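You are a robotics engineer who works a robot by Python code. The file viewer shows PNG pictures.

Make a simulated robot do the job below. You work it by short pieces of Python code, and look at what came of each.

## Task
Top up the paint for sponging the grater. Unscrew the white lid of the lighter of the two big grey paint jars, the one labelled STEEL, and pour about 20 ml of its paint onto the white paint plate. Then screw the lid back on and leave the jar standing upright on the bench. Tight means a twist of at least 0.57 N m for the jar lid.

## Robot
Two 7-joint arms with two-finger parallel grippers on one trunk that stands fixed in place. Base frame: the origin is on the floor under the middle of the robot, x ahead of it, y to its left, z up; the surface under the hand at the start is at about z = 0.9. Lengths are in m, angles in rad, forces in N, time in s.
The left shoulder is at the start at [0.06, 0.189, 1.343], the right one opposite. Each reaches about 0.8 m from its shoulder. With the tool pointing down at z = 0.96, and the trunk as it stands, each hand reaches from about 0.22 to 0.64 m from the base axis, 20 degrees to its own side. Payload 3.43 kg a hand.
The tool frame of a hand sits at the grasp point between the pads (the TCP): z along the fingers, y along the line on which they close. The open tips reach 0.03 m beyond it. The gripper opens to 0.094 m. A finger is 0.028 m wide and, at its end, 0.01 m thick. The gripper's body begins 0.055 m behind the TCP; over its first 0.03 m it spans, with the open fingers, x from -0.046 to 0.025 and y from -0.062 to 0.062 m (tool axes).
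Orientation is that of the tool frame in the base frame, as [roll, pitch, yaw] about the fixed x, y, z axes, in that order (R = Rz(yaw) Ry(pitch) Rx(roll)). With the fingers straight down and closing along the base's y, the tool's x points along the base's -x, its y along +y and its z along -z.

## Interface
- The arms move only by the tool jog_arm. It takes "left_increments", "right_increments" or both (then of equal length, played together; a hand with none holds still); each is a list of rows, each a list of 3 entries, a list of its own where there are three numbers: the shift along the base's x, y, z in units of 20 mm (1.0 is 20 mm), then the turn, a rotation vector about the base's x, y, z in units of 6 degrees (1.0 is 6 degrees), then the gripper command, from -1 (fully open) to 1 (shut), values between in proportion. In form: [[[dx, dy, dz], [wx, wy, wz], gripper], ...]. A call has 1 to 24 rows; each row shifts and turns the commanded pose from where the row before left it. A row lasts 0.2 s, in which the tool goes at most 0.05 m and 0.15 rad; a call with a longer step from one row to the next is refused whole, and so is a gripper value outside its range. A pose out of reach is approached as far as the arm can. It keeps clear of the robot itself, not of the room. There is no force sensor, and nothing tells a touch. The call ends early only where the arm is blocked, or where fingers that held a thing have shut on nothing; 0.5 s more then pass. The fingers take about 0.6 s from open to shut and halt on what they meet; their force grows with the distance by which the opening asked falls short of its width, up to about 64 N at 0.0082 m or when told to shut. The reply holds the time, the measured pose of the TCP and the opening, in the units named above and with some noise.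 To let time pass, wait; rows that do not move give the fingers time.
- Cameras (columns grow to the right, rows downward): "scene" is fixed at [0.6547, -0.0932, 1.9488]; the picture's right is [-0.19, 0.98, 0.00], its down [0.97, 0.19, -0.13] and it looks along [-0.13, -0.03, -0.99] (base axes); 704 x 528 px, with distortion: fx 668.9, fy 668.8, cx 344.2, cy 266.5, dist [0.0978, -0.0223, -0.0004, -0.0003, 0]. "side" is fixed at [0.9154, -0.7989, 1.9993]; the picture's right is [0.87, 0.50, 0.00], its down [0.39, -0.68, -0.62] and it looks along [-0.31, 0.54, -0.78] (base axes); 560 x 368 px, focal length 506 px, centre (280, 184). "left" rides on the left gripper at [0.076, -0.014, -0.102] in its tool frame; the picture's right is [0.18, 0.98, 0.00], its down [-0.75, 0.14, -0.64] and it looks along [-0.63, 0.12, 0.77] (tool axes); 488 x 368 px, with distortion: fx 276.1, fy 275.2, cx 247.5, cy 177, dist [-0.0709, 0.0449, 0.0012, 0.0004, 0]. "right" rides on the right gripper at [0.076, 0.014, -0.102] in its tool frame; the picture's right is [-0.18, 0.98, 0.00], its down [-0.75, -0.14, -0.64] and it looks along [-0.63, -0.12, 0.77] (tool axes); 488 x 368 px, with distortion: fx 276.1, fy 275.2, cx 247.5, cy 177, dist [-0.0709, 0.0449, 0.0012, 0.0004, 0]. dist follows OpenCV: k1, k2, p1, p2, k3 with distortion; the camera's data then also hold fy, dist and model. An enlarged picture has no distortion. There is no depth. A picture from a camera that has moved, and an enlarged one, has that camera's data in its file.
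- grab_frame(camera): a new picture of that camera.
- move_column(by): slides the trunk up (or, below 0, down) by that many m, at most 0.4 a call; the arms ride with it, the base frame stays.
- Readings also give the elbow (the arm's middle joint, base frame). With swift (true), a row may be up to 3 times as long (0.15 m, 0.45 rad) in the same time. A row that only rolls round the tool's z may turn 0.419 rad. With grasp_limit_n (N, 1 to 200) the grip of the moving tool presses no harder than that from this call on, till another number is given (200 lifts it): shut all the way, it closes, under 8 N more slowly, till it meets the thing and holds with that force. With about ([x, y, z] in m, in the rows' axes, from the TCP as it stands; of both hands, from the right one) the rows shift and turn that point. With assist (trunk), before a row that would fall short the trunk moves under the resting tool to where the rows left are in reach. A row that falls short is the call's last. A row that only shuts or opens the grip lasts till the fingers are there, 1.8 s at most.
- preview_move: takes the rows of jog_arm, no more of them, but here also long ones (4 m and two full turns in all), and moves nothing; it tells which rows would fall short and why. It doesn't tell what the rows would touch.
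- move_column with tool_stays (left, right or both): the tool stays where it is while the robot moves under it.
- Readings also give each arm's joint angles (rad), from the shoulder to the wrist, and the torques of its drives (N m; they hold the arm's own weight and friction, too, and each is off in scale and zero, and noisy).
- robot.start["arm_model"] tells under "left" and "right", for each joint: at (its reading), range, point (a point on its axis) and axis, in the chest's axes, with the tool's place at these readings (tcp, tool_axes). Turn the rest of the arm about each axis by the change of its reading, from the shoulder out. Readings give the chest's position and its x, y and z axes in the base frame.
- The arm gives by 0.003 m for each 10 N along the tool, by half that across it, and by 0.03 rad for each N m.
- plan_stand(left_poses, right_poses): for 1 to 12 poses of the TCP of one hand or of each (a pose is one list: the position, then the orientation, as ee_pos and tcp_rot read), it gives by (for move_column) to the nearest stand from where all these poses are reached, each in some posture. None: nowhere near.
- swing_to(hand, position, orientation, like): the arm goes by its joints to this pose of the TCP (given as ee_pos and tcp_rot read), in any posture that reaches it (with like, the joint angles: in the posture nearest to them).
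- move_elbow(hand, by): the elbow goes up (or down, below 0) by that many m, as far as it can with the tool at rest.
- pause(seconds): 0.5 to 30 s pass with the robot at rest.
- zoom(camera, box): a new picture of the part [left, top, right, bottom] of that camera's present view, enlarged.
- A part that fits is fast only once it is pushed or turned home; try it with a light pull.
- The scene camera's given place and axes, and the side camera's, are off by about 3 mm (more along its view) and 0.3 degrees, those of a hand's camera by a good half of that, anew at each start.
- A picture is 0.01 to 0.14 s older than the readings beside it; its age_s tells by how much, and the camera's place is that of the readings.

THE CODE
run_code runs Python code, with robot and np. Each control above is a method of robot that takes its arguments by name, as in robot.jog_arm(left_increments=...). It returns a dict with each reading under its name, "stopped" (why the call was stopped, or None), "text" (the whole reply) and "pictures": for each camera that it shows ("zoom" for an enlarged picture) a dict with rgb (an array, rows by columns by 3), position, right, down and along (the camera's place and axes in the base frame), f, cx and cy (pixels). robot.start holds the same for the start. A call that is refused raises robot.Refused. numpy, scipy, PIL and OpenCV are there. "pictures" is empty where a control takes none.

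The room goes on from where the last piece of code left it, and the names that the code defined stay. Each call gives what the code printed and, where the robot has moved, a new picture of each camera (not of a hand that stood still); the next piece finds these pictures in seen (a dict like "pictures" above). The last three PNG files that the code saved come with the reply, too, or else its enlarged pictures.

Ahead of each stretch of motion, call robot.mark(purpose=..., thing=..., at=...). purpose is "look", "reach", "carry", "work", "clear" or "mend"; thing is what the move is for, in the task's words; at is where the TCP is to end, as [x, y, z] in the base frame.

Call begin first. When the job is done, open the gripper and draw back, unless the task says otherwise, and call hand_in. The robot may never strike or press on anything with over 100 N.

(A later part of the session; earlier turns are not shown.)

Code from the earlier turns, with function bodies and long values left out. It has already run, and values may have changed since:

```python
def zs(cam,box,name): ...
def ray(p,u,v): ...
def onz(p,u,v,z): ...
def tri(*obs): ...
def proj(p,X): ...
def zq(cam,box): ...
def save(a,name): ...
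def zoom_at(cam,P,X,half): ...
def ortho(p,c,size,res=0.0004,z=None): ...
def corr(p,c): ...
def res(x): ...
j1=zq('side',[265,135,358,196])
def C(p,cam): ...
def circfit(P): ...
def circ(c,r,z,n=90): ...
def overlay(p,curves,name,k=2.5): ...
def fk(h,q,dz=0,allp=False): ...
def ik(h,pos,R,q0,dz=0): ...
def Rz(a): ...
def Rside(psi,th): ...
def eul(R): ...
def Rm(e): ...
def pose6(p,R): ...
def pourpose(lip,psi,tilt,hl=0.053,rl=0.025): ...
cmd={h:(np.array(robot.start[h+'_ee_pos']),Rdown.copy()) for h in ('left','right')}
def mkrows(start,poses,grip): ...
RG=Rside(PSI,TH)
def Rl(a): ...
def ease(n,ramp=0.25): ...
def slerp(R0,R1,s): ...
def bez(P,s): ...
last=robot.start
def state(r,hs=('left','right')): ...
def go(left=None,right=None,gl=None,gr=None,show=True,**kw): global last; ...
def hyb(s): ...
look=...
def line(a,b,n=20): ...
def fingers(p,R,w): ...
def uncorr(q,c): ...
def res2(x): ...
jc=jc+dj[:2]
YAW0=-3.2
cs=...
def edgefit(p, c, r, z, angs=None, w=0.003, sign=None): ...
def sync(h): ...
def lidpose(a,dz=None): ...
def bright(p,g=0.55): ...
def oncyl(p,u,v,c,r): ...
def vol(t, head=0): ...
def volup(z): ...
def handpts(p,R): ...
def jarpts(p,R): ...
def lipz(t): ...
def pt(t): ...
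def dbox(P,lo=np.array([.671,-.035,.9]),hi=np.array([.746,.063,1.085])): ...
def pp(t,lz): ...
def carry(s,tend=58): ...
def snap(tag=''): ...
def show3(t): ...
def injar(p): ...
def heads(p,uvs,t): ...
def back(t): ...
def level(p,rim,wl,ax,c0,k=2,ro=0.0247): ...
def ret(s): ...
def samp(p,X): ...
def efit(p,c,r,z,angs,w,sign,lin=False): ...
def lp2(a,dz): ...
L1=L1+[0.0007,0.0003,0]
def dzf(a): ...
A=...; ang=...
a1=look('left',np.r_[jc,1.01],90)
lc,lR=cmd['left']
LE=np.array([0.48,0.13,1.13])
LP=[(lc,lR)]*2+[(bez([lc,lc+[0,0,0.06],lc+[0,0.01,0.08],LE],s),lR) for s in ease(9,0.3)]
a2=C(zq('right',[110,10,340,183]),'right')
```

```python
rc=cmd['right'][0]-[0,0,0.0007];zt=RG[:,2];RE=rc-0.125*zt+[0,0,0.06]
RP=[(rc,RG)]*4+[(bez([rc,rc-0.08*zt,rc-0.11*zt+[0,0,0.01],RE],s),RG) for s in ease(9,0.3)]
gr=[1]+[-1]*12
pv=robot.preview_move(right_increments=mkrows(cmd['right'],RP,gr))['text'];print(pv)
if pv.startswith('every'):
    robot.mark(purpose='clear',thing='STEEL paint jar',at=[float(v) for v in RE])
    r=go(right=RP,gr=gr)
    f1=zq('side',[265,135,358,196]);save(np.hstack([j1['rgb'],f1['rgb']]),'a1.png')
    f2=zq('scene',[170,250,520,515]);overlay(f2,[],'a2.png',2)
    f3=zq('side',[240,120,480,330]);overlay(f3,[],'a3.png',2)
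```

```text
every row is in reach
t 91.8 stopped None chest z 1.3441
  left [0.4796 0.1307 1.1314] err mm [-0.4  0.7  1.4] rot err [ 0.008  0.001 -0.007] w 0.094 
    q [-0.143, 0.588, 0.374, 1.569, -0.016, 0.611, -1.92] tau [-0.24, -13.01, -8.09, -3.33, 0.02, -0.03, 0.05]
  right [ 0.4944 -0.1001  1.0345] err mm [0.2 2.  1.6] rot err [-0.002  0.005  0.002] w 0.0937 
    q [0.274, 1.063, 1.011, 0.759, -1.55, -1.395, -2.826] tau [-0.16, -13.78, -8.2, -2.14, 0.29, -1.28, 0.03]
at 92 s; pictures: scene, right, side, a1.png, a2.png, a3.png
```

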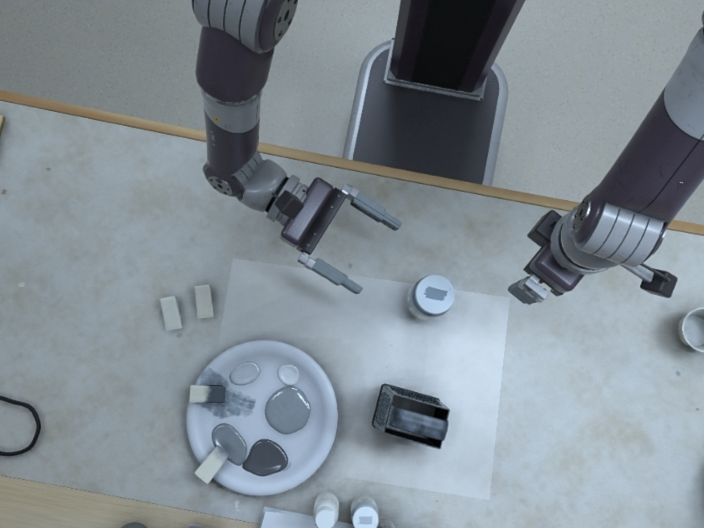

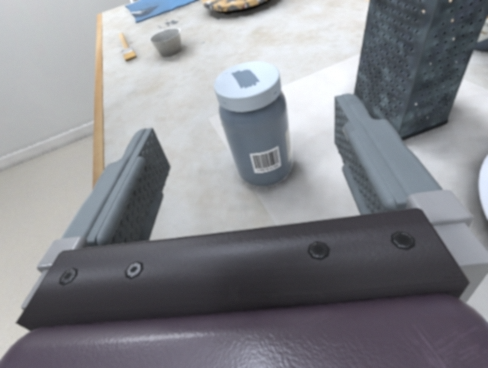

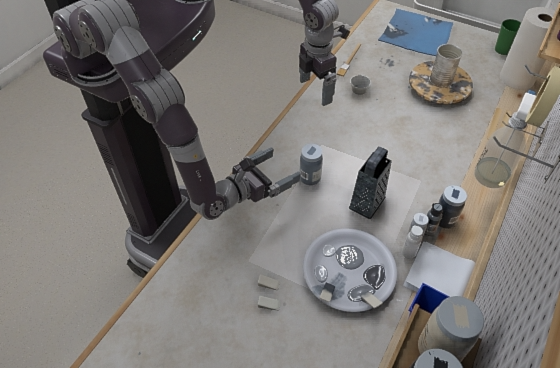

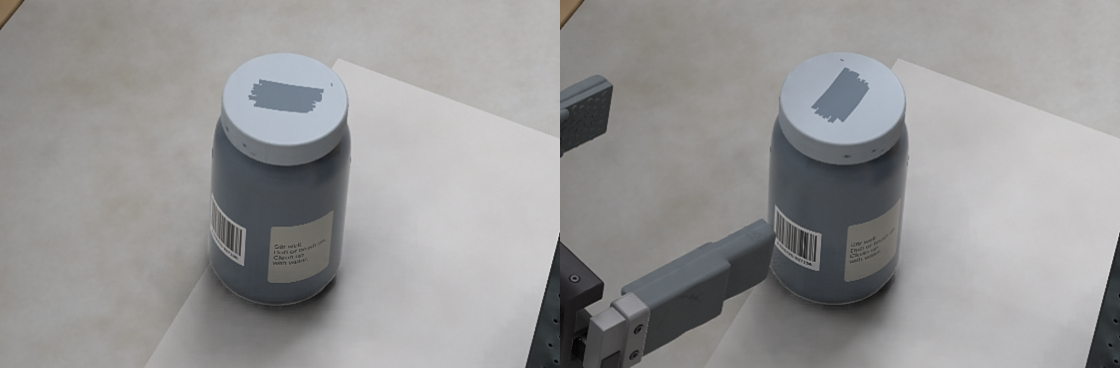

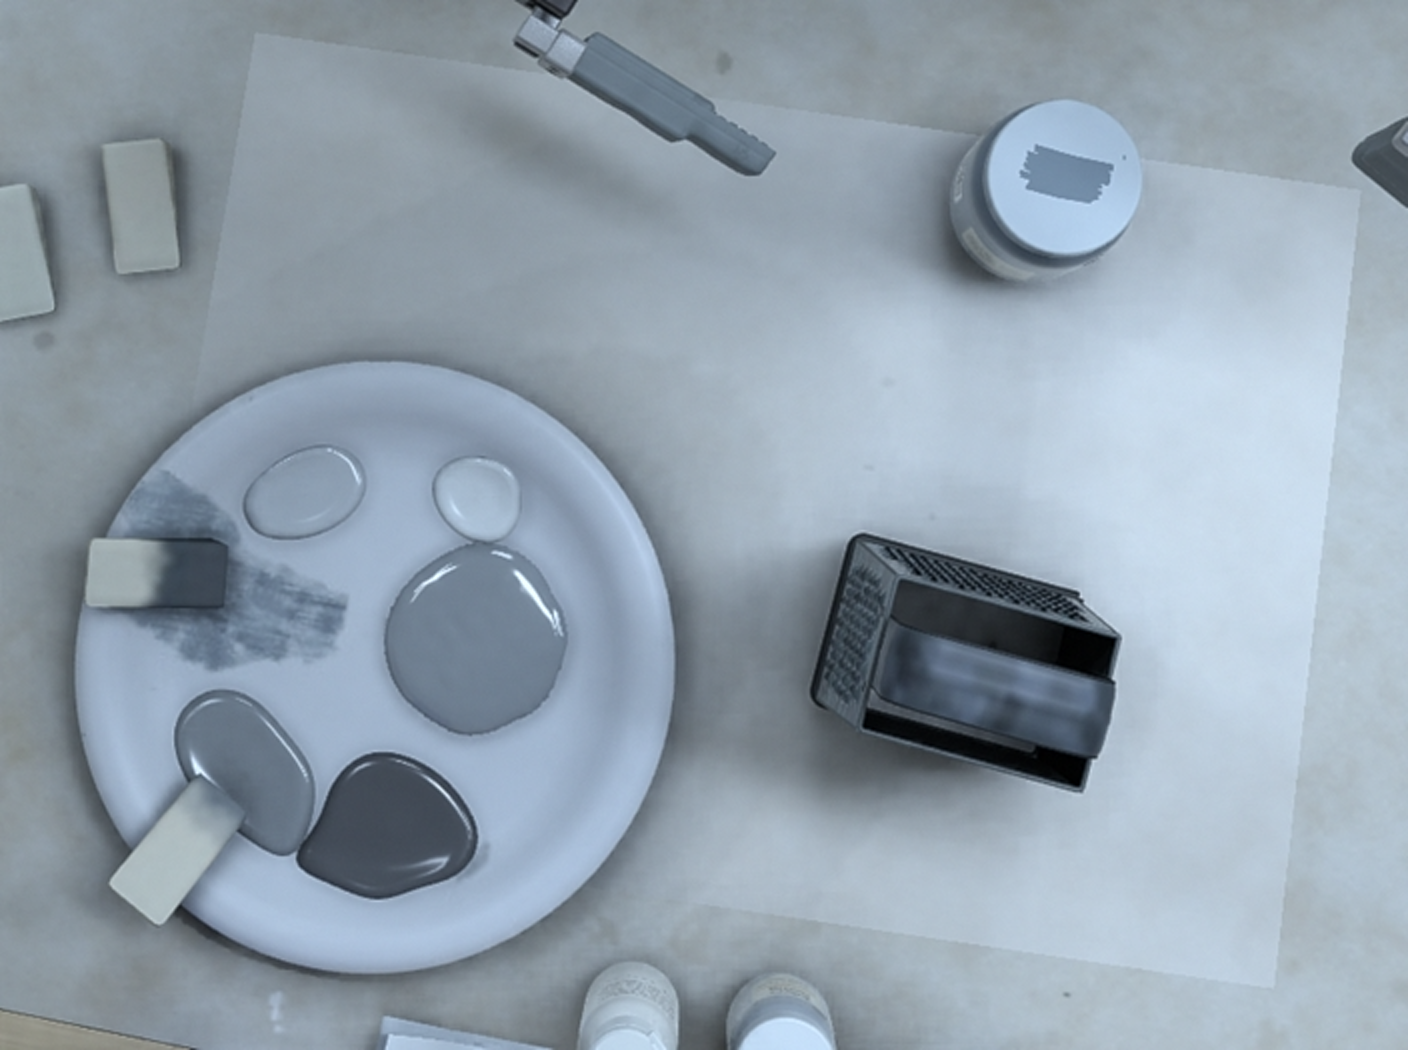

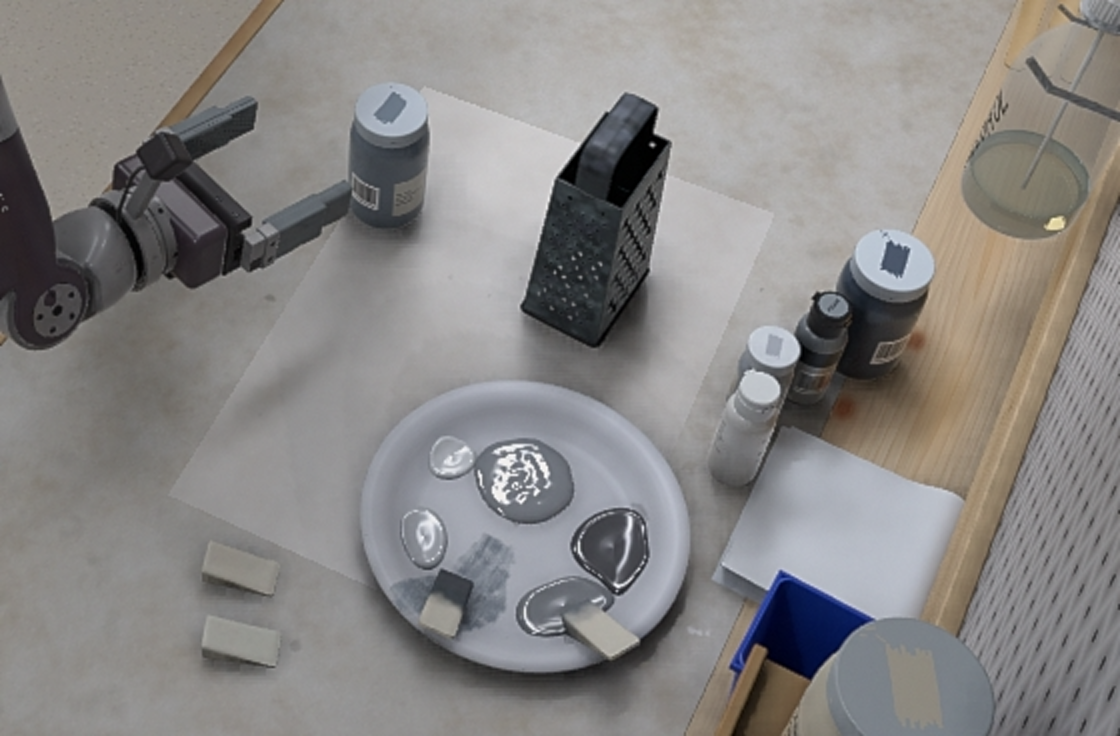

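Request:
hand_in()

```text
Handed in.
```

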